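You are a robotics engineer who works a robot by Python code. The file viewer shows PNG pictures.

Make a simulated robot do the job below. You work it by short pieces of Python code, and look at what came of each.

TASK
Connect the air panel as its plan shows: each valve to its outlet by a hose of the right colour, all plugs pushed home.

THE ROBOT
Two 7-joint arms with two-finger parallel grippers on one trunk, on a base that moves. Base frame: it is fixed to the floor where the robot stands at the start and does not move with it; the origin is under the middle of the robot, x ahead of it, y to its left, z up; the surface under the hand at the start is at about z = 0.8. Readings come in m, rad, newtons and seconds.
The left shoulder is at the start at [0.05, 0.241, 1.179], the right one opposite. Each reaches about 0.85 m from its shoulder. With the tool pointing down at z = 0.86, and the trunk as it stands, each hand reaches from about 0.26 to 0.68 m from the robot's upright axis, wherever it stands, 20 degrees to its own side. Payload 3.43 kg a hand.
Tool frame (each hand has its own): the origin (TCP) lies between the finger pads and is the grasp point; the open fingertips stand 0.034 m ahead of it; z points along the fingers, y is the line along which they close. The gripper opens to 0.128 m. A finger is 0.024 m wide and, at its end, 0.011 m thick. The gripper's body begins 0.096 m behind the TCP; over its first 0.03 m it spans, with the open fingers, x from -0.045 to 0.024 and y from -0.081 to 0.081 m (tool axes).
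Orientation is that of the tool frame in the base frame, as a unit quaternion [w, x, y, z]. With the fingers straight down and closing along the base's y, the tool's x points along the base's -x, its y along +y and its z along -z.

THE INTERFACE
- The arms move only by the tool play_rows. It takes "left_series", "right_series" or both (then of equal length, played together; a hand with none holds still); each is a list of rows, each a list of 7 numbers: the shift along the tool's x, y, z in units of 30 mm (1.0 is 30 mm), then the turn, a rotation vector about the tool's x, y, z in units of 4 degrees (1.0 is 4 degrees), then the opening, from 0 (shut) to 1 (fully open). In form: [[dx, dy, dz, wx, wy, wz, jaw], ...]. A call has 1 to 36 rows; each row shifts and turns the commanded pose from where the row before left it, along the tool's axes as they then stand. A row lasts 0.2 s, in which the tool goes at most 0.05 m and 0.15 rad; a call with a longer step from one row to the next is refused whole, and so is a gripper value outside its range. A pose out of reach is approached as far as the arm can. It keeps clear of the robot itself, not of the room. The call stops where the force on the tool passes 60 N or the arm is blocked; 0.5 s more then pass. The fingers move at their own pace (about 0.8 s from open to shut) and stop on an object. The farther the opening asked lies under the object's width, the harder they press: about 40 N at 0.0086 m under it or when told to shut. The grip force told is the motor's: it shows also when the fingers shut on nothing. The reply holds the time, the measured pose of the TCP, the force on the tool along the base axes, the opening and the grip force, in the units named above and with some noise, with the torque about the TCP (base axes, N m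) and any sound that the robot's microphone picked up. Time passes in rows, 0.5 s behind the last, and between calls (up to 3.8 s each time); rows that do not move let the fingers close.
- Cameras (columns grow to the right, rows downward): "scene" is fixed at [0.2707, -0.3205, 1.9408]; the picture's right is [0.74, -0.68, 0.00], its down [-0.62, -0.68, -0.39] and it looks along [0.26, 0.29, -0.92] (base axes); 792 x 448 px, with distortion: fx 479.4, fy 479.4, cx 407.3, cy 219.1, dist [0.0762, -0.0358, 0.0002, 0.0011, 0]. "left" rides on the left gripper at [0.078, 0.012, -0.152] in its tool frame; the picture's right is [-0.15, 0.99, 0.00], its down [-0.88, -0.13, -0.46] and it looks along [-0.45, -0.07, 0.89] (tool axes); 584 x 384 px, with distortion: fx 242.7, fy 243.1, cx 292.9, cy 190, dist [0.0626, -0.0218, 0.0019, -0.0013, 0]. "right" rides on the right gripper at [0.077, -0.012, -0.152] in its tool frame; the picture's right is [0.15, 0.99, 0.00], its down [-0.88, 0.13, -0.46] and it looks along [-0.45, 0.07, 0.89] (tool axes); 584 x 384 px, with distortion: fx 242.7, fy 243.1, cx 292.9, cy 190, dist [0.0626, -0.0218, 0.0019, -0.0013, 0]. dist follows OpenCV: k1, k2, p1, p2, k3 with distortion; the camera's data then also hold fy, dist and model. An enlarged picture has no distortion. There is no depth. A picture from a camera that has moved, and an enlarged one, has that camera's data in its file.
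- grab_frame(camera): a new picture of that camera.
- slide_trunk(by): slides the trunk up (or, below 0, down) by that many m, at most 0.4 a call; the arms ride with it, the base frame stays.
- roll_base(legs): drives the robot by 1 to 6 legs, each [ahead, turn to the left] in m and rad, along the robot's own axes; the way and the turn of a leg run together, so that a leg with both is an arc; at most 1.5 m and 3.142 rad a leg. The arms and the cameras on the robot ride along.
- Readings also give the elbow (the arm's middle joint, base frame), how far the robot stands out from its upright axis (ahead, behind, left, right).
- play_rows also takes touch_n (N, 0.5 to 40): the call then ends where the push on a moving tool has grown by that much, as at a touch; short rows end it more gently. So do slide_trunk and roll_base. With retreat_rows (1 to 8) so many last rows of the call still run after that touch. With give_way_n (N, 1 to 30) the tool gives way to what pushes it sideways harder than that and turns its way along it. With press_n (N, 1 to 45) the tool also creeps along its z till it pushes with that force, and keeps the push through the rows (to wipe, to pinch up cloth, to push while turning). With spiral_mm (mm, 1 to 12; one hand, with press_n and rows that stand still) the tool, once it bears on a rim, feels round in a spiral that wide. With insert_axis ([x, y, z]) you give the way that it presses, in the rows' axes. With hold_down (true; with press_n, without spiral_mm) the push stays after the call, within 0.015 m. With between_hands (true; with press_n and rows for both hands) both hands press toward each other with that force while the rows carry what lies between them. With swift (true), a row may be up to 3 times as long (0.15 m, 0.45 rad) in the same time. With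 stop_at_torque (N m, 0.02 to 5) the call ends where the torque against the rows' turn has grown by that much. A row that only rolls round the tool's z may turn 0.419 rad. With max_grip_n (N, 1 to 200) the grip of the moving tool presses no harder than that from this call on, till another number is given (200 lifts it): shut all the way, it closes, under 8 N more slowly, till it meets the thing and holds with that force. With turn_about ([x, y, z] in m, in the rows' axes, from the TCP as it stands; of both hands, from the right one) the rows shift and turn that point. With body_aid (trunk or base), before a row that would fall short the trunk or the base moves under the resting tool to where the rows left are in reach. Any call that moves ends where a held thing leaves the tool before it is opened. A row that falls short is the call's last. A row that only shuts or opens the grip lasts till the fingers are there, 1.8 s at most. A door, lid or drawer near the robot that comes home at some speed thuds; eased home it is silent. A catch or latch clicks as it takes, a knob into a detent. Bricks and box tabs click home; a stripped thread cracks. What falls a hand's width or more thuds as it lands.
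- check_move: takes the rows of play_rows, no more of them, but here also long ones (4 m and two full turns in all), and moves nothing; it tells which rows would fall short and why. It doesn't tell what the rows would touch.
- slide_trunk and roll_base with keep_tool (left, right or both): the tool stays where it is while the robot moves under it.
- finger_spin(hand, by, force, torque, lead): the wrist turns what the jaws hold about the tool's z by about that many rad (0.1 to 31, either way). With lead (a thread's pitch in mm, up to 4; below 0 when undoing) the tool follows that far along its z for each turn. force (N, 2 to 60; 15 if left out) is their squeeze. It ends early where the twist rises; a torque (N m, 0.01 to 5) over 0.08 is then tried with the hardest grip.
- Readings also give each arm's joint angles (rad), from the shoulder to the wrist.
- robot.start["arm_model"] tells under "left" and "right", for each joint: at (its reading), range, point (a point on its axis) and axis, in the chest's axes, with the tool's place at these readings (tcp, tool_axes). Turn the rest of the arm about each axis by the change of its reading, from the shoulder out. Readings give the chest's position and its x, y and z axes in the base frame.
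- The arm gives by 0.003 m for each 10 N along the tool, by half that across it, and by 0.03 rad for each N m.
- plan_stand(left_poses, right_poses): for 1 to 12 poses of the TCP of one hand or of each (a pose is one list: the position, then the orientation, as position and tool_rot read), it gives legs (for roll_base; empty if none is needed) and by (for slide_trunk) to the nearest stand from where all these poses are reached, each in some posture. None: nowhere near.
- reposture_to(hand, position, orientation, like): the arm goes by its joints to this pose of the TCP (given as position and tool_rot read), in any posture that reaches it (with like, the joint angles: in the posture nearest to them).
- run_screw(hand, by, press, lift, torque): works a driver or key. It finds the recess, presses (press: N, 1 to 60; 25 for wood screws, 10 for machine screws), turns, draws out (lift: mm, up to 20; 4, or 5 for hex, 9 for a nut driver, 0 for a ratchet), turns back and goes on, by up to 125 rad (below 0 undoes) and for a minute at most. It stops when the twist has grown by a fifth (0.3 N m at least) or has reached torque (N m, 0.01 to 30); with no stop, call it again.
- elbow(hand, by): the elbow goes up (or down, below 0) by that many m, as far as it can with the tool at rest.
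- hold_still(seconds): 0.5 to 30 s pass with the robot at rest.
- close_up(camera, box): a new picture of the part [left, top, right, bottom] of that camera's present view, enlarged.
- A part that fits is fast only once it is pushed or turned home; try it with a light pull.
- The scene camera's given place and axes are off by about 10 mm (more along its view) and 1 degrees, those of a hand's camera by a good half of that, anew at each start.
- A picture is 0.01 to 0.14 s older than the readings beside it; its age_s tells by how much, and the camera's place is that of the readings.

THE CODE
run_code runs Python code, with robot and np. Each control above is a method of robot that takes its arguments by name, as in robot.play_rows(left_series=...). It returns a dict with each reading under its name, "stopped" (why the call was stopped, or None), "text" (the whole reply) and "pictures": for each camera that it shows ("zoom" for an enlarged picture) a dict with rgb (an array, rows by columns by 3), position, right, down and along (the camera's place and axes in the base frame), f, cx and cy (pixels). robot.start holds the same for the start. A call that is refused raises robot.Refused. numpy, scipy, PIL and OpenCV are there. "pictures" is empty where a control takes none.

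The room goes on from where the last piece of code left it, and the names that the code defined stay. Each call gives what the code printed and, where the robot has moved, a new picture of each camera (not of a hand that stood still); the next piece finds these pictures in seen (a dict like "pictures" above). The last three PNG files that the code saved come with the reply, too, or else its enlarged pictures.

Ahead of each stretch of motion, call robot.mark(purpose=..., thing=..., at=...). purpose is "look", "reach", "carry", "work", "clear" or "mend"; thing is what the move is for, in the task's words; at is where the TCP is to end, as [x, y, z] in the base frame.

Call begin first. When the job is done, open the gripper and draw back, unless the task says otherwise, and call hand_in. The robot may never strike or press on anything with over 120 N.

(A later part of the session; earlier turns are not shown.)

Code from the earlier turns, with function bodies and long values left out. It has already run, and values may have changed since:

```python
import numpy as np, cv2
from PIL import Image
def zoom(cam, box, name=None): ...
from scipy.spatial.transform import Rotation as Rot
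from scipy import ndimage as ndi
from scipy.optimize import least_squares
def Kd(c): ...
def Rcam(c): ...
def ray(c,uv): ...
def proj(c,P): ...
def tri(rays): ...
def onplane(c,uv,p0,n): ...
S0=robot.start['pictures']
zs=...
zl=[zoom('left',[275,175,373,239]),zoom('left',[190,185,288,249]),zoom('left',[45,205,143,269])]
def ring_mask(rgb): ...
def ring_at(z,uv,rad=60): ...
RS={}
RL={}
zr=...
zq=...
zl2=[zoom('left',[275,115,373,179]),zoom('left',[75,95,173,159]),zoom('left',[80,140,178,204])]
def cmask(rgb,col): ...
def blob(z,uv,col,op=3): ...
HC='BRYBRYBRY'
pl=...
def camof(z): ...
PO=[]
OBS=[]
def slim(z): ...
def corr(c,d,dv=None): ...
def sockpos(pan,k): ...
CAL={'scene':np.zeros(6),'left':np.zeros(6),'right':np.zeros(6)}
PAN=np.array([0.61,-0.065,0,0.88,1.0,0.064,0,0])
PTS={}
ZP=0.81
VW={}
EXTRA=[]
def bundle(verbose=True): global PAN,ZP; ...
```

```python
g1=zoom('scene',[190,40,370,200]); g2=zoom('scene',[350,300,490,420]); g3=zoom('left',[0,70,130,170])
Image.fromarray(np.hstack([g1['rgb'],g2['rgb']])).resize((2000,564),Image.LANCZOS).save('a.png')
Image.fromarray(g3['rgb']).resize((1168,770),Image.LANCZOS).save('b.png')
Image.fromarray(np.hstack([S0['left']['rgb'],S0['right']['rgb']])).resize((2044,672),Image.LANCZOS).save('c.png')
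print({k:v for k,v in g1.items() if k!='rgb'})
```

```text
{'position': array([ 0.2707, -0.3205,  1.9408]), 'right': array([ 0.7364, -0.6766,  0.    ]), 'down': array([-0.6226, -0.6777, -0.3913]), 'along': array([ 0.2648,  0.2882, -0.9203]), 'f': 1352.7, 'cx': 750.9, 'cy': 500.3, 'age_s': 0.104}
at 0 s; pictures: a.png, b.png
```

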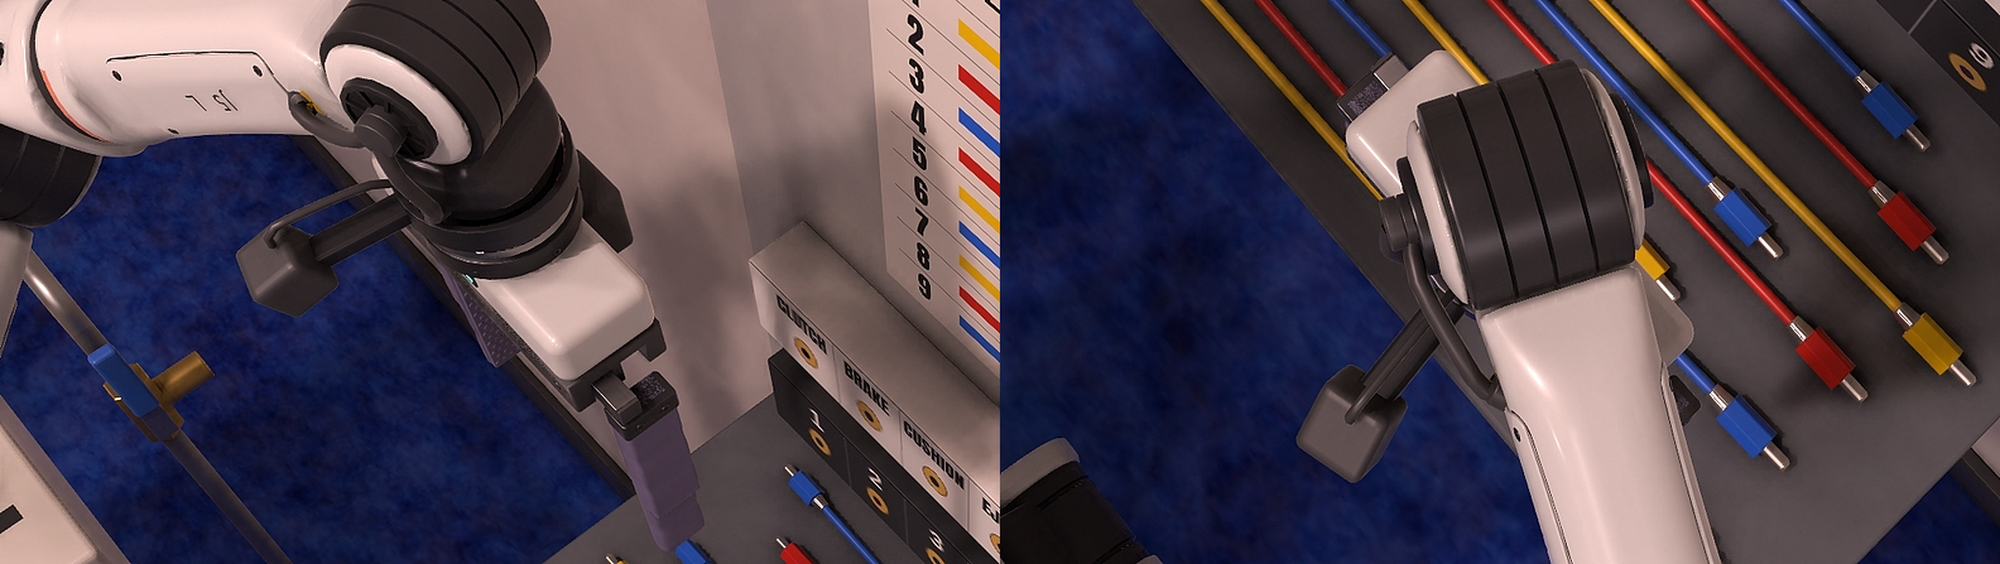

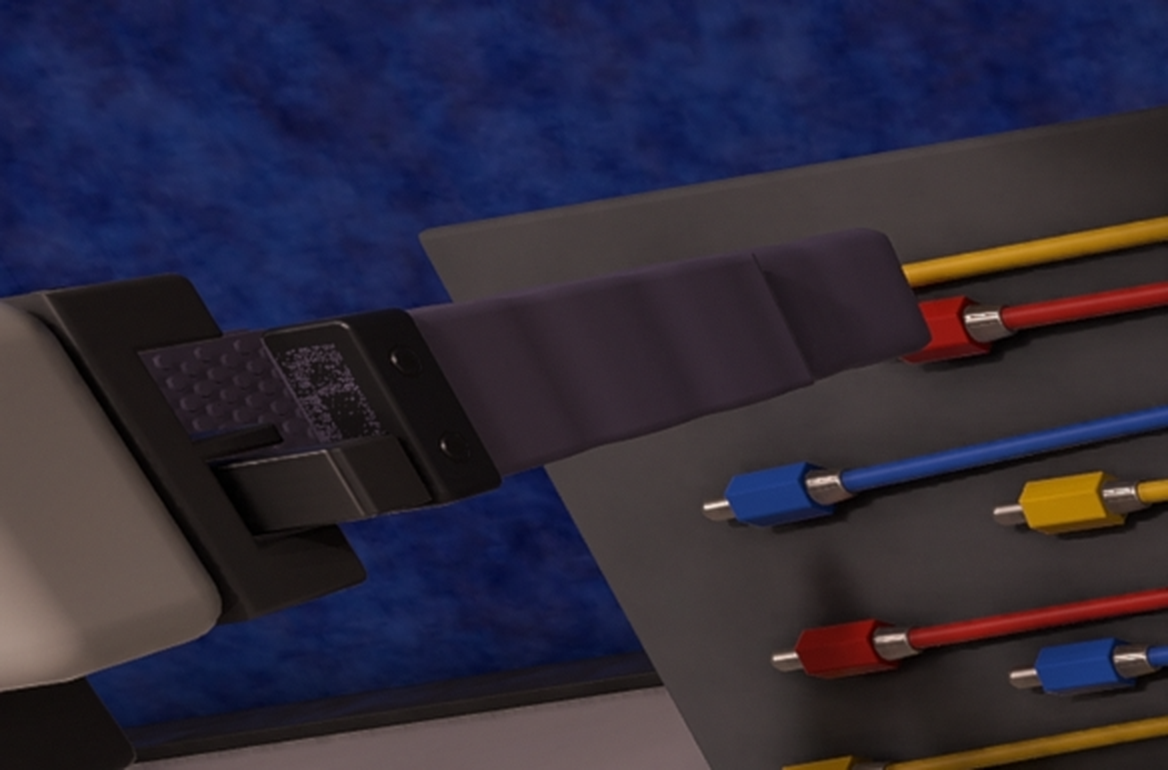

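```python
def qR(q): return Rot.from_quat([q[1],q[2],q[3],q[0]]).as_matrix()
def Rq(R): q=Rot.from_matrix(R).as_quat(); return [float(q[3]),float(q[0]),float(q[1]),float(q[2])]
ST={h:(np.array(robot.start[h+'_position']),qR(robot.start[h+'_tool_rot'])) for h in('left','right')}
def box_edges(lo,hi):
    c=np.array([[x,y,z] for x in(lo[0],hi[0]) for y in(lo[1],hi[1]) for z in(lo[2],hi[2])])
    return [(c[i],c[j]) for i in range(8) for j in range(i+1,8) if bin(i^j).count('1')==1]
def draw_box(img,c,p,R,lo,hi,col=(0,255,0),s=1):
    for a,b in box_edges(lo,hi):
        u=proj(c,np.array([p+R@a,p+R@b]))*s+(s-1)/2
        cv2.line(img,tuple(np.round(u[0]).astype(int).tolist()),tuple(np.round(u[1]).astype(int).tolist()),col,1,cv2.LINE_AA)
def big(z,s=2): return cv2.resize(z['rgb'],None,fx=s,fy=s,interpolation=cv2.INTER_CUBIC)
BX=[((-.024,-.064,-.145),(.024,.064,-.096)),((-.012,.064,-.096),(.012,.075,.034)),((-.012,-.075,-.096),(.012,-.064,.034)),((.066,-.006,-.18),(.105,.03,-.145)),((-.04,-.04,-.275),(.04,.04,-.145))]
im=big(g1); c=corr(g1,CAL['scene'])
for lo,hi in BX: draw_box(im,c,*ST['left'],lo,hi,s=2)
Image.fromarray(im).save('a.png')
im=big(g3); c=corr(g3,CAL['left'],VW['l0'])
for lo,hi in BX: draw_box(im,c,*ST['right'],lo,hi,s=2)
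Image.fromarray(im).save('b.png')
# plug size
c=corr(zr[0],CAL['right'],VW['r0'])
for nm,uv in dict(tip=(48,106),front=(99,110),rear=(213,122),fer=(257,128),topF=(106,77),botF=(104,147),tipT=(75,92),tipB=(73,122),hoseT=(400,130),hoseB=(398,159)).items(): print(nm,onplane(c,uv,[0,0,ZP],[0,0,1]))
cs=corr(S0['scene'],CAL['scene'])
c=corr(zs[3],CAL['scene'])
for nm,uv in dict(Vbot=(561,432),Vtop=(634,374),Otop=(697,329),Obot=(637,372)).items(): print(nm,onplane(c,uv,[PAN[0],0,0],[1,0,0]))
c=corr(zs[0],CAL['scene'])
for nm,uv in dict(Vbot=(88,254),Vtop=(73,162),Obot=(60,107),Otop=(42,5)).items(): print(nm,onplane(c,uv,[PAN[0],0,0],[1,0,0]))
for nm,(z,uv) in dict(shelfFL=(zq[0],(17,302)),shelfBR=(zq[2],(770,263))).items(): print(nm,onplane(corr(z,CAL['scene']),uv,[0,0,.802],[0,0,1]))
```

```text
tip [ 0.3725 -0.3765  0.811 ]
front [ 0.3718 -0.3651  0.811 ]
rear [ 0.3709 -0.3394  0.811 ]
fer [ 0.3709 -0.3295  0.811 ]
topF [ 0.3642 -0.3633  0.811 ]
botF [ 0.38   -0.3642  0.811 ]
tipT [ 0.3685 -0.3703  0.811 ]
tipB [ 0.3753 -0.371   0.811 ]
hoseT [ 0.3669 -0.2972  0.811 ]
hoseB [ 0.3735 -0.2972  0.811 ]
Vbot [ 0.5849 -0.3448  0.9096]
Vtop [ 0.5849 -0.3442  1.0111]
Otop [ 0.5849 -0.345   1.0816]
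Obot [ 0.5849 -0.3443  1.0146]
Vbot [0.5849 0.2339 0.9021]
Vtop [0.5849 0.2321 0.9743]
Obot [0.5849 0.2341 1.0104]
Otop [0.5849 0.2332 1.0765]
shelfFL [0.3384 0.3013 0.802 ]
shelfBR [ 0.6282 -0.4152  0.802 ]
at 0 s; pictures: a.png, b.png
```

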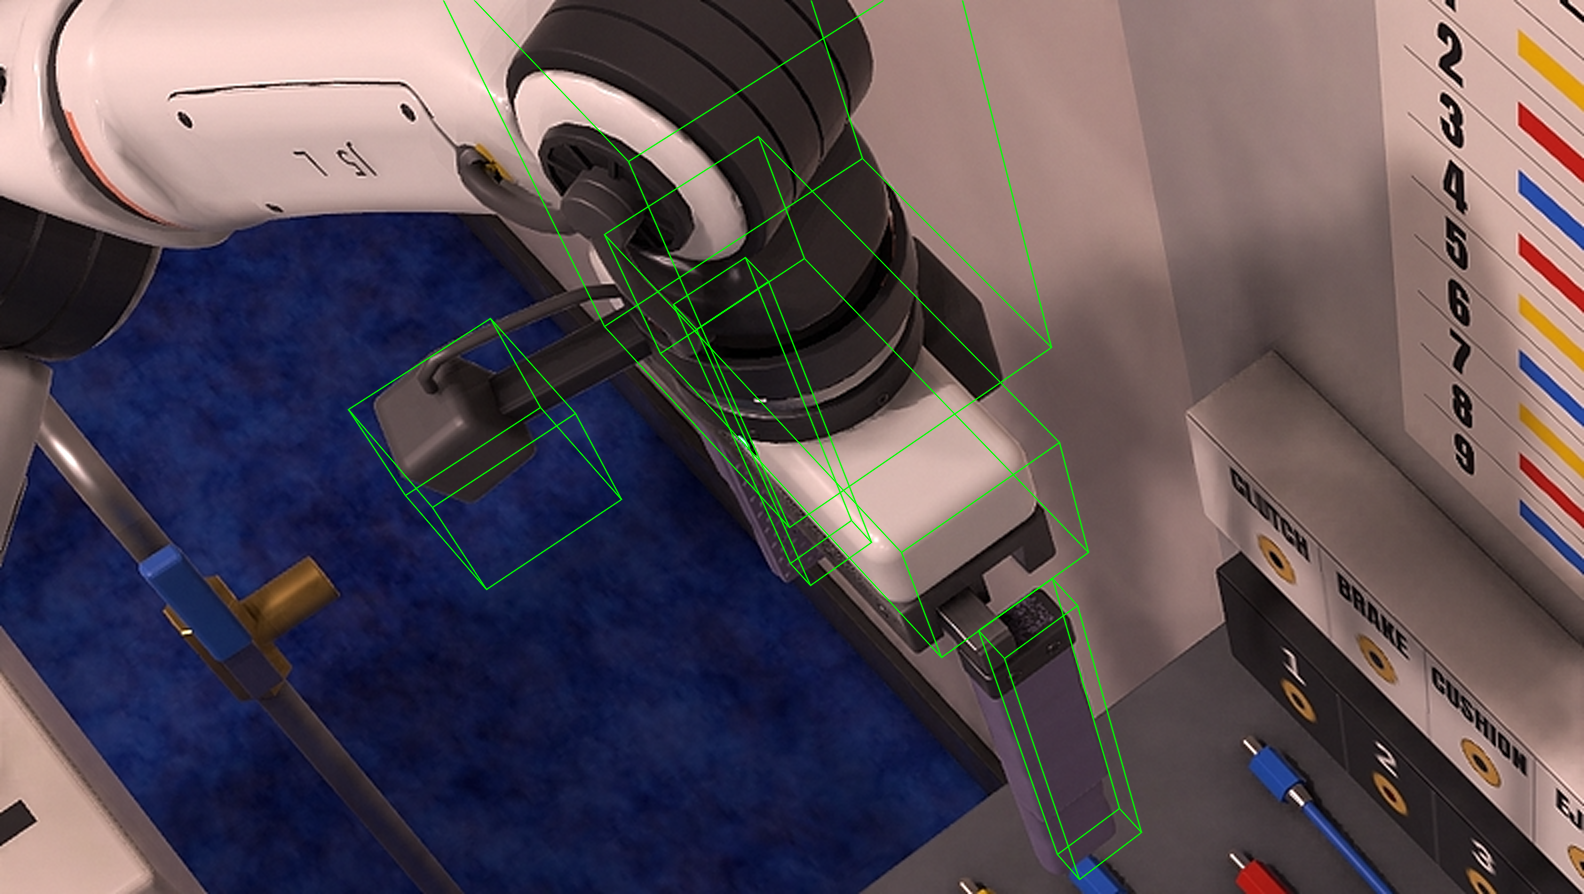

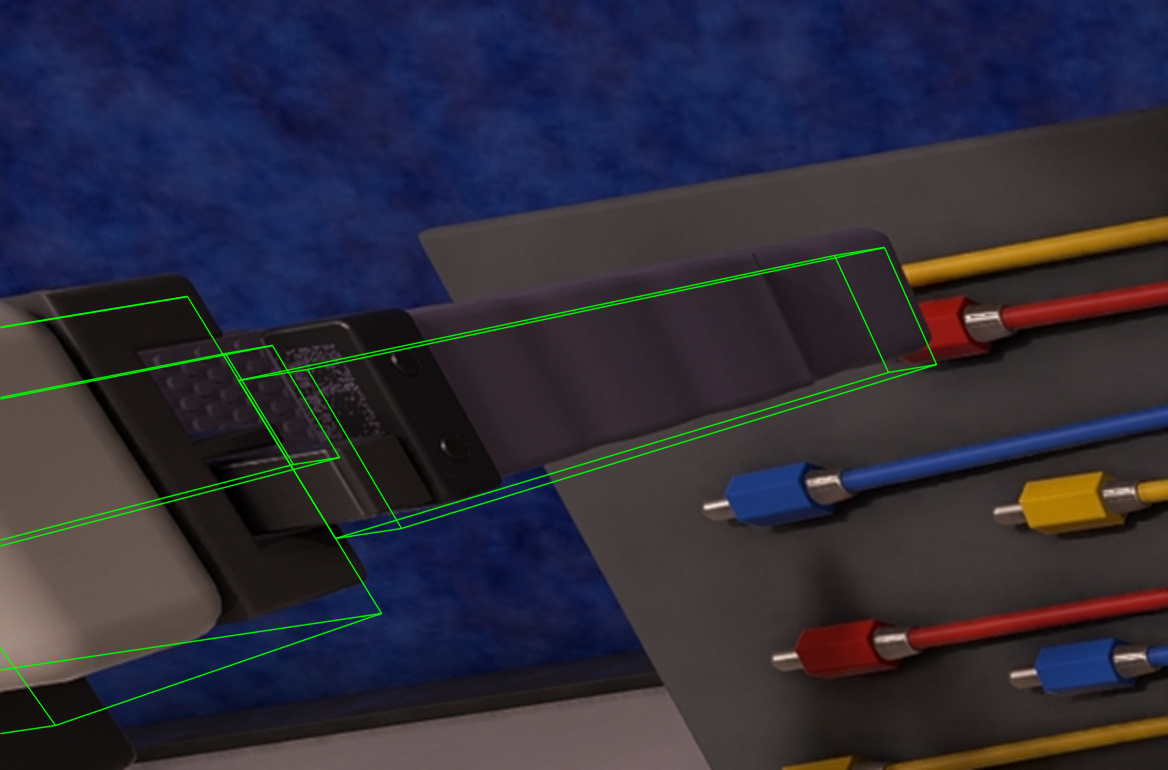

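```python
import matplotlib; matplotlib.use('Agg'); import matplotlib.pyplot as plt
```

```text
Traceback (most recent call last):
  File "code10", line 2, in <module>
    import matplotlib; matplotlib.use('Agg'); import matplotlib.pyplot as plt
    ^^^^^^^^^^^^^^^^^
ModuleNotFoundError: No module named 'matplotlib'
at 0 s; pictures: none, as the robot has not moved
```

```python
def across(z,c,P,col,half=0.008):
    xs=np.linspace(-half,half,81); pts=P+np.outer(xs,[1,0,0]); uv=proj(c,pts)
    H,W=z['rgb'].shape[:2]
    if (uv<1).any() or (uv[:,0]>W-2).any() or (uv[:,1]>H-2).any(): return None
    v=np.stack([ndi.map_coordinates(z['rgb'][...,k].astype(float),[uv[:,1],uv[:,0]],order=1) for k in range(3)],1)
    s={'B':v[:,2]-v[:,0],'R':v[:,0]-v[:,1]*1.2,'Y':v[:,0]-v[:,2]*1.2}[col]
    s=s-np.median(np.r_[s[:8],s[-8:]])
    if s.max()<15: return None
    m=np.nonzero(s>0.25*s.max())[0]
    if m[0]==0 or m[-1]==80: return None
    return (xs[m[0]]+xs[m[-1]])/2, xs[m[-1]]-xs[m[0]]
zR=[zoom('right',[225,195,345,274]),zoom('right',[310,195,430,274])]
zS=[zoom('scene',[420,255,552,330]),zoom('scene',[400,235,532,310]),zoom('scene',[370,200,502,275]),zoom('scene',[410,290,542,365])]
for hn in (0,1):
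    L=np.r_[PTS[f'h{hn}L'],ZP]; Rr=np.r_[PTS[f'h{hn}R'],ZP]
    for s in np.arange(0.026,0.3,0.015):
        P=Rr+(L-Rr)*s/0.5; rays=[]
        for zz,cam,v in((zR,'right','r0'),(zS,'scene',None)):
            for z in zz:
                c=corr(z,CAL[cam],VW.get(v)); a=across(z,c,P,HC[hn])
                if a is not None: rays.append((c['position'],P+[a[0],0,0],a[1])); break
        if len(rays)==2:
            (o1,p1,w1),(o2,p2,w2)=rays
            k1=(p1[0]-o1[0])/(p1[2]-o1[2]); k2=(p2[0]-o2[0])/(p2[2]-o2[2])
            dz=(p2[0]-p1[0])/(k1-k2)
            print(hn,round(s,3),'dz mm',round(dz*1e3,1),'dx',round((p1[0]+k1*dz-P[0])*1e3,1),'w',round(w2*1e3,1))
```

```text
0 0.026 dz mm -1.2 dx 0.9 w 6.0
0 0.041 dz mm -1.8 dx 1.0 w 6.2
0 0.056 dz mm -2.7 dx 0.9 w 6.0
0 0.071 dz mm -3.4 dx 0.8 w 6.2
0 0.086 dz mm -4.3 dx 1.0 w 6.0
0 0.101 dz mm -4.6 dx 0.9 w 6.0
0 0.116 dz mm -4.8 dx 0.9 w 6.0
0 0.131 dz mm -4.4 dx 0.7 w 6.2
0 0.146 dz mm -4.8 dx 0.9 w 6.0
0 0.161 dz mm -4.6 dx 0.9 w 6.0
0 0.176 dz mm -4.6 dx 0.8 w 6.2
0 0.191 dz mm -4.6 dx 0.8 w 5.8
0 0.206 dz mm -4.6 dx 0.9 w 6.0
0 0.221 dz mm -4.6 dx 0.9 w 6.0
0 0.236 dz mm -4.6 dx 0.9 w 6.0
0 0.251 dz mm -4.4 dx 0.7 w 6.2
0 0.266 dz mm -4.6 dx 0.9 w 6.0
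0 0.281 dz mm -4.6 dx 0.9 w 6.0
0 0.296 dz mm -4.6 dx 0.9 w 6.0
1 0.026 dz mm -1.2 dx 0.7 w 6.0
1 0.041 dz mm -1.8 dx 0.7 w 6.2
1 0.056 dz mm -2.8 dx 0.8 w 6.2
1 0.071 dz mm -3.6 dx 0.8 w 6.2
1 0.086 dz mm -4.7 dx 0.9 w 6.0
1 0.101 dz mm -4.9 dx 0.9 w 6.2
1 0.116 dz mm -4.9 dx 0.8 w 6.0
1 0.131 dz mm -5.1 dx 0.8 w 6.0
1 0.146 dz mm -4.9 dx 0.8 w 6.0
1 0.161 dz mm -5.1 dx 0.8 w 6.0
1 0.176 dz mm -4.9 dx 0.8 w 6.0
1 0.191 dz mm -4.9 dx 0.8 w 6.0
1 0.206 dz mm -4.9 dx 0.8 w 6.0
1 0.221 dz mm -4.9 dx 0.8 w 6.0
1 0.236 dz mm -4.9 dx 0.8 w 6.0
1 0.251 dz mm -4.7 dx 0.7 w 6.0
1 0.266 dz mm -4.7 dx 0.7 w 6.0
1 0.281 dz mm -4.7 dx 0.7 w 6.0
1 0.296 dz mm -4.5 dx 0.7 w 6.0
at 0 s; pictures: 038_zoom.png, 039_zoom.png, 040_zoom.png
```

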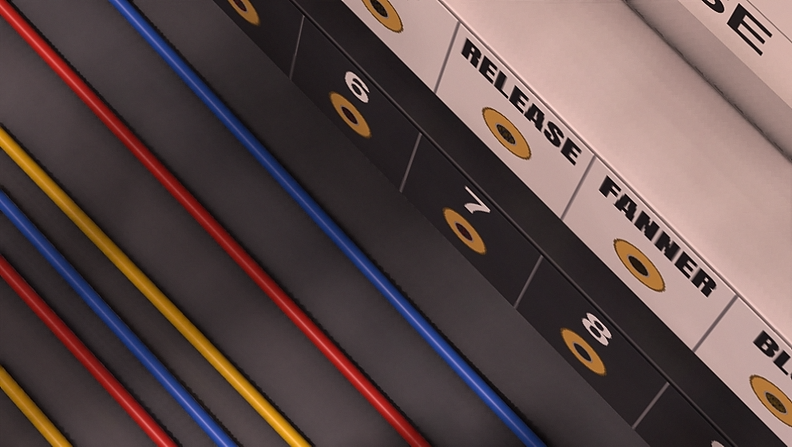

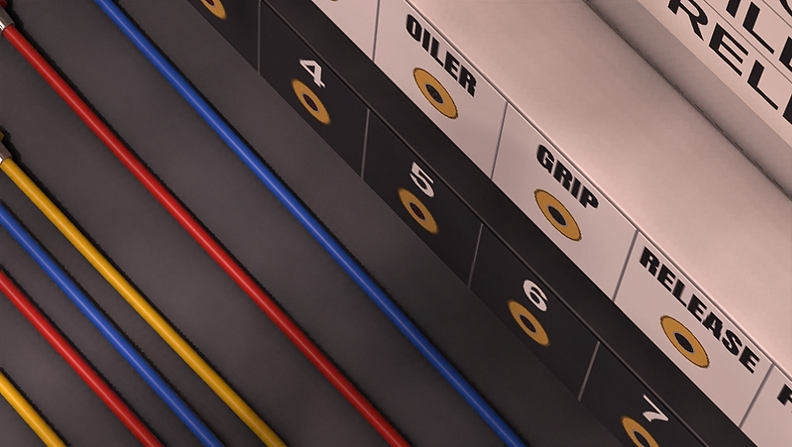

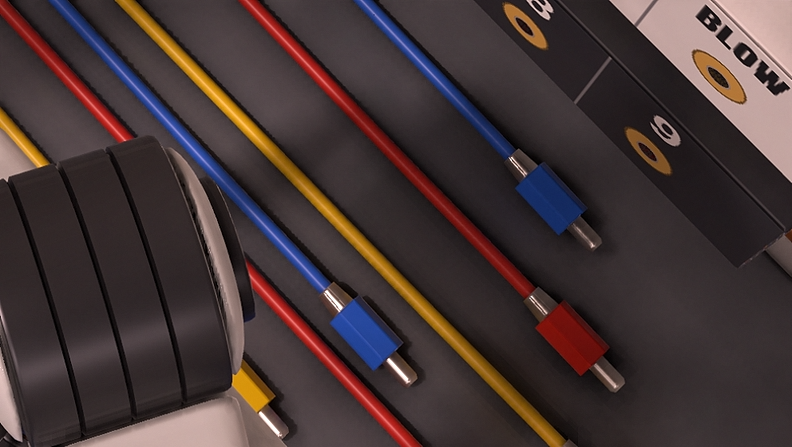

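```python
from scipy.interpolate import PchipInterpolator
D=np.deg2rad
UP=np.array([0,0,1.])
def frame(yaw,th,roll=0.,pitch=0.):
    """tool frame holding a plug whose tip points at base heading yaw; th = tilt from upright; roll about the plug axis"""
    a=np.array([np.cos(yaw),np.sin(yaw),0.])
    z=np.sin(th)*a-np.cos(th)*UP; x=-np.cos(th)*a-np.sin(th)*UP
    R=np.c_[x,np.cross(z,x),z]
    R=Rot.from_rotvec(a*roll).as_matrix()@R
    return Rot.from_rotvec(np.cross(a,UP)*pitch).as_matrix()@R
def plug_in_tool(th,front=0.010,low=0.0065):
    # plug centre in the tool frame: front finger corner 'front' ahead of the centre, rear corner 'low' under the axis
    a=np.array([-np.cos(th),0,np.sin(th)]); u=np.array([-np.sin(th),0,-np.cos(th)])
    return a*(np.array([-.012,0,.034])@a-front)+u*(np.array([.012,0,.034])@u+low)
def pickpose(h,P,gam,th,phi,front=0.010,low=None,opening=0.026):
    sg=1 if h=='left' else -1
    R=frame(sg*(np.pi/2-gam),th,-sg*phi)
    if low is None: low=(0.0068-(opening/2+0.009)*np.sin(abs(phi)))/np.cos(phi)
    return np.array(P)-R@plug_in_tool(th,front,low),R
CMD={h:[ST[h][0].copy(),ST[h][1].copy(),1.0] for h in ST}
CUR=dict(robot.start)
def meas(h,r=None):
    r=r or CUR; return np.array(r[h+'_position']),qR(r[h+'_tool_rot'])
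def to_rows(h,poses,start=None):
    p,R,_=start or CMD[h]; rows=[]
    for q,Q,j in poses:
        rows.append([*(R.T@(q-p)/0.03).tolist(),*(Rot.from_matrix(R.T@Q).as_rotvec()/D(4)).tolist(),float(np.clip(j,0,1))]); p,R=q,Q
    return rows
def path(ways,v=0.04,w=0.13,n=None,ease=True):
    """ways: {hand:[(p,R,jaw),...]} with equally many way points; gives smooth poses per row"""
    hs=list(ways); K=len(ways[hs[0]]); W={h:[tuple(CMD[h])]+list(ways[h]) for h in hs}
    seg=[max(max(np.linalg.norm(W[h][k+1][0]-W[h][k][0])/v,Rot.from_matrix(W[h][k][1].T@W[h][k+1][1]).magnitude()/w,0.3) for h in hs) for k in range(K)]
    t=np.r_[0,np.cumsum(seg)]; F={}
    for h in hs:
        q=[Rot.from_matrix(x[1]).as_quat() for x in W[h]]
        for k in range(1,len(q)):
            if q[k]@q[k-1]<0: q[k]=-q[k]
        F[h]=PchipInterpolator(t,np.c_[np.array([x[0] for x in W[h]]),np.array(q),[x[2] for x in W[h]]])
    N=n or int(np.ceil(t[-1]))+(1 if ease else 0)
    while True:
        st=np.ones(N)
        if ease and N>=3: st[0]=.55; st[-1]=.45
        s=np.cumsum(st)/st.sum()*t[-1]; out={}; ok=True
        for h in hs:
            X=F[h](s); out[h]=[(x[:3],Rot.from_quat(x[3:7]/np.linalg.norm(x[3:7])).as_matrix(),x[7]) for x in X]
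            rw=np.array(to_rows(h,out[h]))
            if np.linalg.norm(rw[:,:3],axis=1).max()*.03>.049 or np.linalg.norm(rw[:,3:6],axis=1).max()*D(4)>.147: ok=False
        if ok: return out
        N+=1
def report(r,hs=('left','right')):
    print('t',r['time'],'stopped:',r['stopped'])
    for h in hs:
        p,R=meas(h,r); print(' ',h,p,'err mm',np.round((p-CMD[h][0])*1e3,1),'rot err deg',np.round(np.rad2deg(Rot.from_matrix(R@CMD[h][1].T).as_rotvec()),2),'F',r[h+'_contact_force'],'open',r[h+'_opening'],'grip',r[h+'_grip_force'],'q',r[h+'_joint angles'])
    for l in r['text'].split('\n'):
        if not any(l.startswith(k) for k in('time','left_','right_','trunk','robot x','stands','chest')): print('  |',l)
def play(poses,quiet=False,**kw):
    global CUR
    N=len(next(iter(poses.values())))
    for i in range(0,N,36):
        r=robot.play_rows(**{h+'_series':to_rows(h,poses[h][i:i+36]) for h in poses},**kw); CUR=r
        for h in poses: CMD[h]=list(poses[h][i:i+36][-1])
        if not quiet or r['stopped']: report(r,list(poses))
        if r['stopped']:
            for h in poses: CMD[h][0],CMD[h][1]=meas(h,r)
            break
    return r
def go(ways,v=0.04,w=0.13,n=None,ease=True,quiet=False,**kw): return play(path(ways,v,w,n,ease),quiet=quiet,**kw)
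def check(ways):
    r=robot.check_move(**{h+'_series':to_rows(h,ways[h]) for h in ways}); print(r['text']); return r
def J(o): return o/0.128
# rail ends in the hand cameras
zz=[zoom('right',[0,225,130,330]),zoom('left',[0,270,130,375]),zoom('right',[454,245,584,350]),zoom('left',[454,200,584,305])]
Image.fromarray(np.vstack([np.hstack([z['rgb'][:384] for z in zz[:2]]),np.hstack([z['rgb'][:384] for z in zz[2:]])])).save('a.png')
pl_,Rl_=pickpose('left',np.r_[PTS['h0L'],ZP],D(45),D(40),D(5)); pr_,Rr_=pickpose('right',np.r_[PTS['h0R'],ZP],D(45),D(40),D(5))
print(pl_,Rl_,pr_,Rr_)
check({'left':[(pl_+[-.07,-.02,.10],Rl_,.4),(pl_,Rl_,.4)],'right':[(pr_+[-.07,.02,.10],Rr_,.4),(pr_,Rr_,.4)]})
```

```text
[0.5699 0.2058 0.8398] [[-0.5021 -0.7044  0.5017]
 [-0.5813  0.7044  0.4073]
 [-0.6403 -0.0872 -0.7631]] [ 0.5623 -0.2687  0.8398] [[-0.5021  0.7044  0.5017]
 [ 0.5813  0.7044 -0.4073]
 [-0.6403  0.0872 -0.7631]]
every row is in reach
at 0 s; pictures: scene, a.png
```

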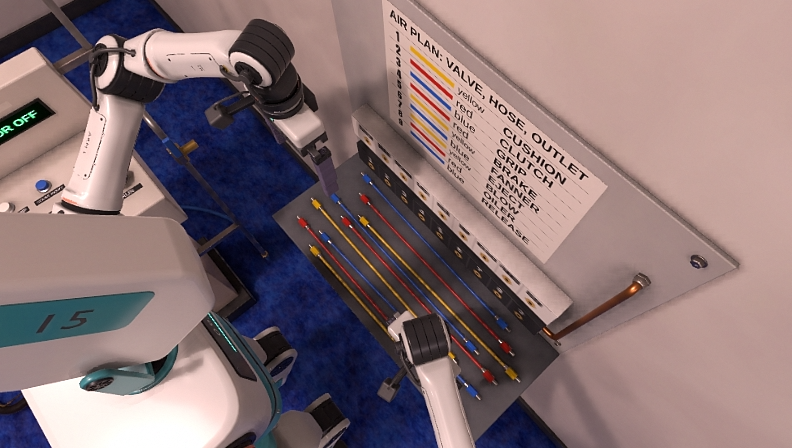

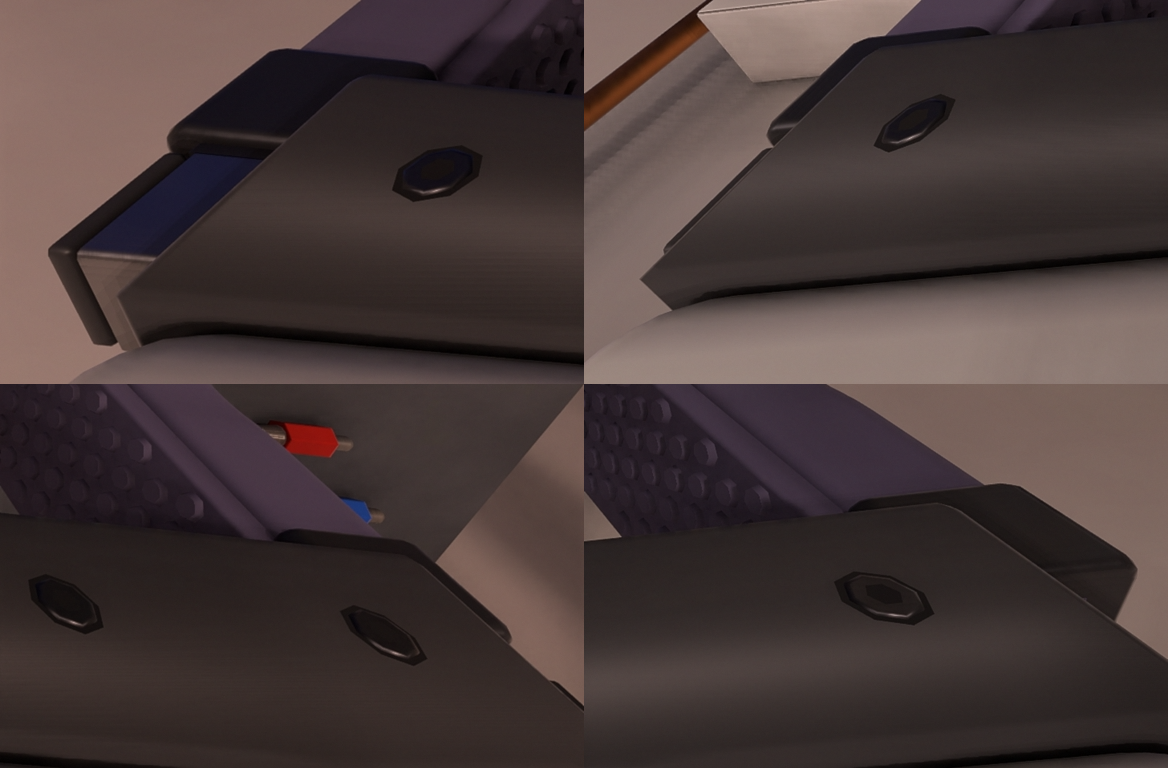

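```python
def intool(h,c,pose):
    p,R=pose; o=dict(c); Rc=R.T@Rcam(c); o.update(position=R.T@(np.array(c['position'])-p),right=Rc[:,0],down=Rc[:,1],along=Rc[:,2]); return o
for h,z,uv,v in(('right',zz[0],(352,77),'r0'),('right',zz[0],(118,293),'r0'),('left',zz[1],(280,38),'l0'),('left',zz[1],(57,279),'l0'),('right',zz[2],(410,170),'r0'),('left',zz[3],(364,120),'l0')):
    c=intool(h,corr(z,CAL[h]),ST[h]); print(h,onplane(c,uv,[.022,0,0],[1,0,0]))
preL=pl_+[-.075,-.03,.075]; preR=pr_+[-.075,.03,.075]
robot.mark(purpose='reach',thing='blue hose plugs',at=preL.tolist())
r=go({'left':[(preL,Rl_,J(.05))],'right':[(preR,Rr_,J(.05))]})
```

```text
right [ 0.022  -0.066  -0.0925]
right [ 0.022  -0.0658 -0.1127]
left [ 0.022  -0.0738 -0.0886]
left [ 0.022  -0.0715 -0.1117]
right [ 0.022   0.0769 -0.0917]
left [ 0.022   0.0763 -0.0898]
t 2.6 stopped: None
  left [0.495  0.176  0.9142] err mm [ 0.1  0.2 -0.6] rot err deg [ 0.03 -0.21 -0.13] F [0.1, 0.6, 0.2] open 0.0501 grip 0.0 q [1.798, 0.391, -2.11, 1.96, -2.094, 1.538, -0.668]
  right [ 0.4882 -0.24    0.9149] err mm [ 0.9 -1.3  0.1] rot err deg [ 0.03  0.01 -0.13] F [0.5, 0.8, 1.1] open 0.05 grip 0.2 q [1.325, 0.728, -1.585, 2.073, -2.456, 1.812, -1.025]
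  | left joints allow a turn about the tool's z of: [2.443, -4.014]
  | right joints allow a turn about the tool's z of: [4.363, -2.443]
at 3 s; pictures: scene, right, left
```

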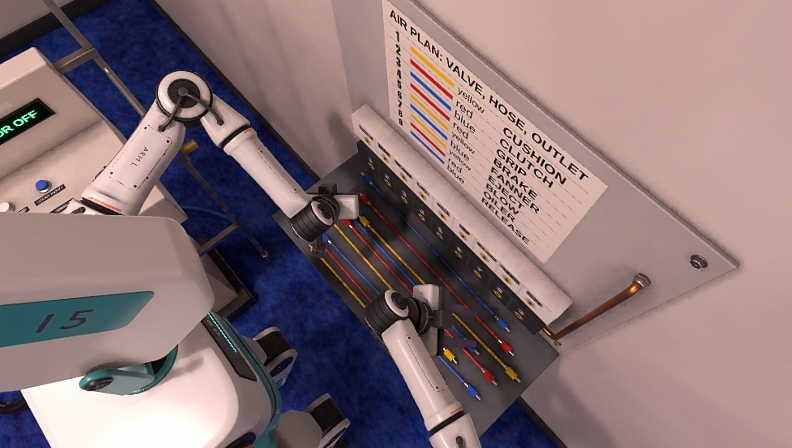

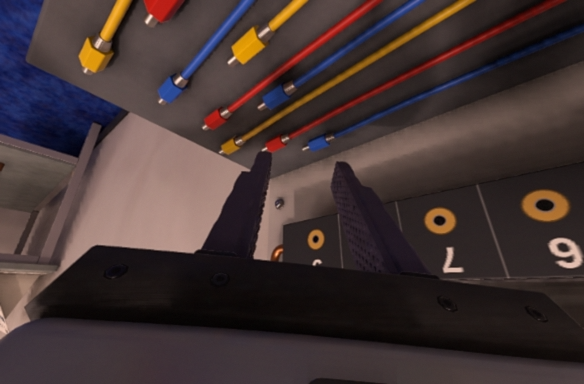

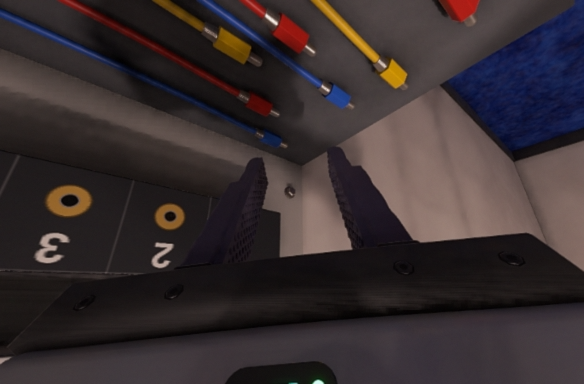

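```python
SZ={'scene':(792,448),'left':(584,384),'right':(584,384)}
def zoom_at(cam,P,mag=6.,full=None):
    full=full or robot.grab_frame(camera=cam)['pictures'][cam]
    c=corr(full,CAL[cam]); W,H=SZ[cam]
    Q=(np.array(P)-c['position'])@Rcam(c)
    if Q[2]<0.02 or abs(Q[0]/Q[2])>1.25 or abs(Q[1]/Q[2])>0.85: return None
    uv=proj(c,P)
    if not(4<uv[0]<W-4 and 4<uv[1]<H-4): return None
    w,h=W/mag,H/mag; x0=np.clip(uv[0]-w/2,0,W-w-1); y0=np.clip(uv[1]-h/2,0,H-h-1)
    return zoom(cam,[x0,y0,x0+w+.5,y0+h+.5])
def ring_fit(z,c,P):
    """ring centre on the panel's face, from its outer edge; returns the pixel of the centre"""
    n=np.array([np.cos(PAN[2]),np.sin(PAN[2]),0]); t=np.cross(UP,n)
    g=np.arange(-160,161)*1e-4; A,B=np.meshgrid(g,g)
    uv=proj(c,(P+A.reshape(-1,1)*t+B.reshape(-1,1)*UP)).reshape(321,321,2).astype(np.float32)
    im=cv2.remap(z['rgb'],uv[...,0],uv[...,1],cv2.INTER_LINEAR)
    m=ndi.binary_opening(ring_mask(im),iterations=2); m=ndi.binary_fill_holes(ndi.binary_closing(m,iterations=3))
    lab,k=ndi.label(m)
    if k==0: return None
    l=np.argmax(np.bincount(lab.ravel())[1:])+1
    cs,_=cv2.findContours((lab==l).astype(np.uint8),cv2.RETR_EXTERNAL,cv2.CHAIN_APPROX_NONE); q=max(cs,key=len).reshape(-1,2).astype(float)
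    if len(q)<200: return None
    s=least_squares(lambda x:np.hypot(*(q-x[:2]).T)-x[2],[*q.mean(0),90],loss='cauchy',f_scale=1.5)
    inl=(np.abs(s.fun)<2.5).sum()/(5.66*s.x[2])
    C=P+(s.x[0]-160)*1e-4*t+(s.x[1]-160)*1e-4*UP
    return proj(c,C),C-P,s.x[2]*1e-4,inl
SOCK=[a+str(i) for a in 'VO' for i in range(1,10)]
def tile(ims,name,cols=4,w=438):
    ims=[cv2.resize(i,(w,int(w*384/584))) for i in ims]
    while len(ims)%cols: ims.append(ims[0]*0)
    Image.fromarray(np.vstack([np.hstack(ims[i:i+cols]) for i in range(0,len(ims),cols)])).save(name)
def observe(h,vid,socks=SOCK,plugs=(),add=True):
    full=robot.grab_frame(camera=h)['pictures'][h]; ims=[]; new=[]
    for k in socks:
        P=sockpos(PAN,k); d=np.linalg.norm(P-full['position'])
        z=zoom_at(h,P,min(6,d*24),full)
        if z is None: continue
        f=ring_fit(z,corr(z,CAL[h]),P)
        if f is None or f[3]<0.7 or not 0.007<f[2]<0.012: continue
        print(h,k,'off mm',np.round(f[1]*1e3,1),'r',round(f[2]*1e3,2),'inl',round(f[3],2),'d',round(d,3))
        new.append((h,vid,slim(z),k,f[0],max(0.7/z['f'],0.0001/d)))
    for n in plugs:
        P=np.r_[PTS[n],ZP]; d=np.linalg.norm(P-full['position']); z=zoom_at(h,P,min(6,d*20),full)
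        if z is None: continue
        uv=proj(corr(z,CAL[h]),P)
        if not(0<uv[0]<583 and 0<uv[1]<383): continue
        b=blob(z,uv,HC[int(n[1])])
        if b is None: continue
        im=z['rgb'].copy(); cv2.polylines(im,[b[1]],True,(0,255,0),1); cv2.circle(im,tuple(int(x) for x in b[0]),3,(0,255,0),-1); cv2.circle(im,tuple(int(x) for x in uv),3,(255,255,255),-1); cv2.putText(im,h[0]+n,(5,25),0,.9,(255,255,255),2); ims.append(im)
        new.append((h,vid,slim(z),n,b[0],0.0004/d))
    if add: OBS.extend(new)
    return ims,new
imL,nL=observe('left','l1',plugs=[f'h{i}L' for i in range(9)],add=False)
imR,nR=observe('right','r1',plugs=[f'h{i}R' for i in range(9)],add=False)
tile(imL+imR,'a.png')
```

```text
left V2 off mm [ 0.  -6.6 -5.5] r 11.08 inl 0.7 d 0.225
left V3 off mm [ 0.  -7.2 -5.4] r 10.78 inl 0.73 d 0.221
right V6 off mm [-0.   2.5 -2.8] r 10.76 inl 1.0 d 0.228
right V7 off mm [-0.   3.8 -2.6] r 10.88 inl 1.01 d 0.23
right V9 off mm [-0.   5.5 -2.2] r 10.78 inl 0.92 d 0.275
at 3 s; pictures: a.png
```

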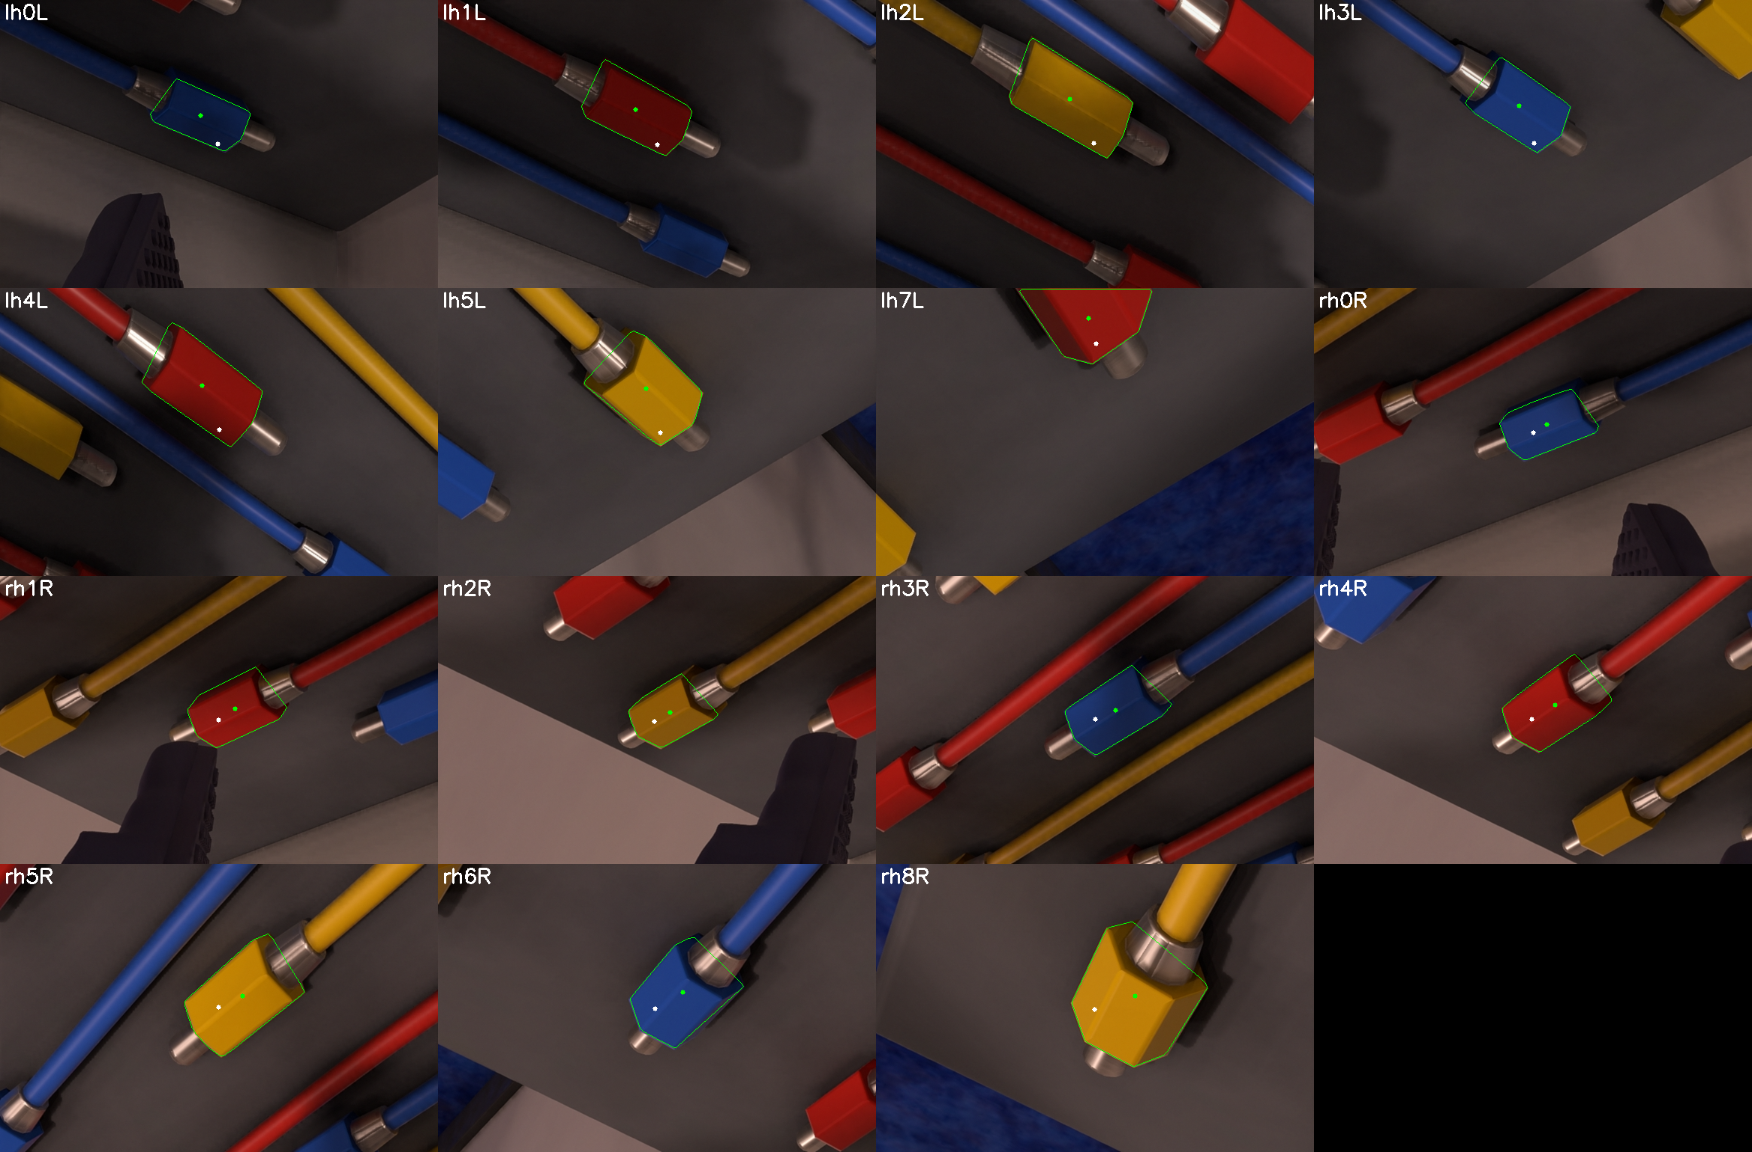

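```python
OBS.extend([o for o in nL+nR if o[3]!='h7L']); bundle()
OBS[:]=[o for o in OBS if o[1] not in('l1','r1')]
imL,nL=observe('left','l1',plugs=[f'h{i}L' for i in range(6)])
imR,nR=observe('right','r1',plugs=[f'h{i}R' for i in (0,1,2,3,4,5,6,8)])
bundle()
print(VW)
for n in sorted(PTS): print(n,PTS[n])
for h,z,uv,v in(('right',zz[0],(352,77),'r0'),('right',zz[0],(118,293),'r0'),('left',zz[1],(280,38),'l0'),('left',zz[1],(57,279),'l0'),('right',zz[2],(410,170),'r0'),('left',zz[3],(364,120),'l0')):
    c=intool(h,corr(z,CAL[h]),ST[h]); print(h,onplane(c,uv,[.022,0,0],[1,0,0]))
```

```text
rms 0.3978586894031832 bad []
scene [-0.0022 -0.0032  0.0116  0.0075 -0.0097 -0.0123] [0.0022 0.0024 0.0021 0.0017 0.0021 0.0017]
left [-0.0038  0.0041  0.0048  0.0052 -0.009  -0.0019] [0.001  0.0015 0.0007 0.0019 0.0013 0.0016]
right [-0.0095  0.0023  0.007   0.0091 -0.0018  0.009 ] [0.0014 0.0015 0.0008 0.0018 0.0019 0.0014]
PAN [ 0.5902 -0.0618 -0.0023  0.9225  1.0328  0.0602 -0.0005 -0.    ] [0.0006 0.0009 0.0017 0.0015 0.0013 0.0002 0.0003 0.0002]
ZP 0.8053761051161987 0.0018443097064360014
left V2 off mm [-0.  -0.2 -0. ] r 11.03 inl 1.0 d 0.231
left V3 off mm [-0.  -0.2 -0.1] r 10.97 inl 1.0 d 0.228
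right V6 off mm [-0.  -0.2 -0. ] r 11.02 inl 1.0 d 0.234
right V7 off mm [-0.  -0.1 -0.1] r 11.17 inl 1.01 d 0.236
right V9 off mm [-0.  -0.2 -0. ] r 11.02 inl 1.0 d 0.283
rms 0.4044299587186918 bad []
scene [-0.0017 -0.0039  0.0117  0.007  -0.0103 -0.0124] [0.0022 0.0024 0.0021 0.0017 0.0021 0.0017]
left [-0.0038  0.0045  0.0048  0.006  -0.009  -0.0022] [0.001  0.0015 0.0007 0.0019 0.0013 0.0015]
right [-0.0096  0.0026  0.0069  0.0094 -0.0013  0.0087] [0.0014 0.0015 0.0008 0.0018 0.0019 0.0015]
PAN [ 0.5902 -0.0617 -0.002   0.9227  1.033   0.0602 -0.0004 -0.    ] [0.0006 0.0009 0.0017 0.0015 0.0013 0.0002 0.0003 0.0002]
ZP 0.8056618595943371 0.0018473357447372305
{'l0': array([-0.    , -0.0001,  0.0001, -0.0001,  0.    ,  0.    ]), 'r0': array([ 0.    , -0.0001, -0.0002, -0.0001,  0.    , -0.0009]), 'l1': array([ 0.    ,  0.0002, -0.    ,  0.    ,  0.0001,  0.    ]), 'r1': array([-0.    ,  0.0001,  0.0001, -0.0003,  0.0002,  0.0006])}
h0L [0.5942 0.2136]
h0R [ 0.5837 -0.2892]
h1L [0.551  0.1704]
h1R [ 0.5512 -0.331 ]
h2L [0.5098 0.1229]
h2R [ 0.5194 -0.3797]
h3L [0.4949 0.2249]
h3R [ 0.4938 -0.2776]
h4L [0.475  0.1516]
h4R [ 0.4774 -0.3486]
h5L [0.4484 0.2423]
h5R [ 0.4435 -0.2584]
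h6L [0.4087 0.1553]
h6R [ 0.4283 -0.3455]
h7L [0.3915 0.2245]
h7R [ 0.3902 -0.2771]
h8L [0.3678 0.1432]
h8R [ 0.3758 -0.3582]
right [ 0.022  -0.0671 -0.0946]
right [ 0.022  -0.0669 -0.1126]
left [ 0.022  -0.0703 -0.0915]
left [ 0.022  -0.0682 -0.1123]
right [ 0.022   0.0596 -0.0943]
left [ 0.022   0.0644 -0.0932]
at 3 s; pictures: 098_zoom.png, 099_zoom.png, 100_zoom.png
```

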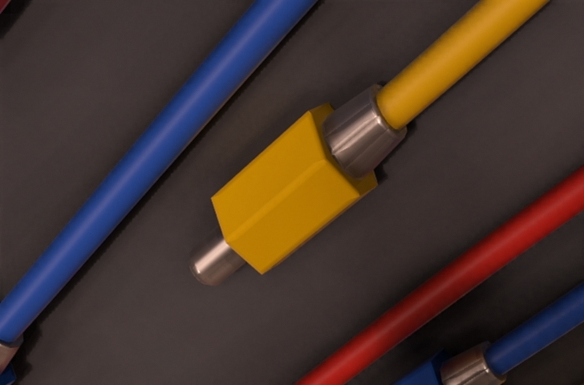

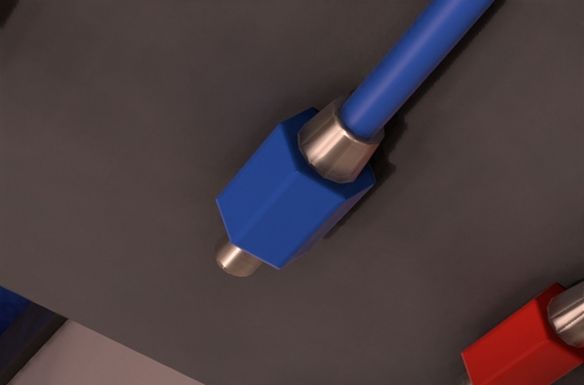

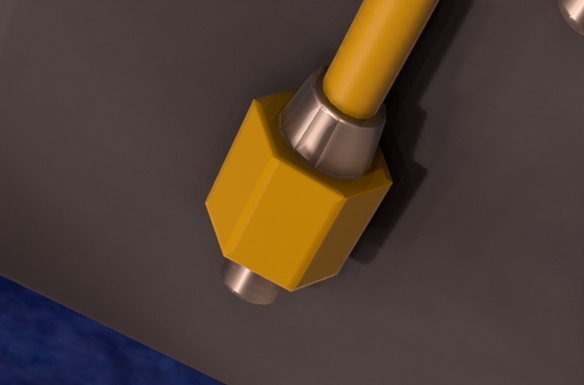

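```python
SCR={'right':[(116,271),(220,280),(448,303),(537,314)],'left':[(85,302),(175,291),(404,268),(512,259)]}
GZ={}; ims=[]
for h in SCR:
    for i,(u,v) in enumerate(SCR[h]):
        x0=min(max(u-49,0),486); z=zoom(h,[x0,v-32,x0+98,v+32]); GZ[h,i]=z
        ims.append(np.clip(z['rgb'].astype(float)*2.5,0,255).astype(np.uint8)[:384])
Image.fromarray(np.vstack([np.hstack(ims[:3]),np.hstack(ims[3:6]),np.hstack(ims[6:]+[ims[0]*0])])).save('a.png')
FZ={('right',0):zoom('right',[215,135,313,199]),('right',1):zoom('right',[300,140,398,204]),('left',0):zoom('left',[200,140,298,204]),('left',1):zoom('left',[295,130,393,194])}
ims=[np.clip(z['rgb'].astype(float)*2,0,255).astype(np.uint8)[:384] for z in FZ.values()]
Image.fromarray(np.vstack([np.hstack(ims[:2]),np.hstack(ims[2:])])).resize((1752,1152),Image.LANCZOS).save('b.png')
```

```text
at 3 s; pictures: a.png, b.png
```

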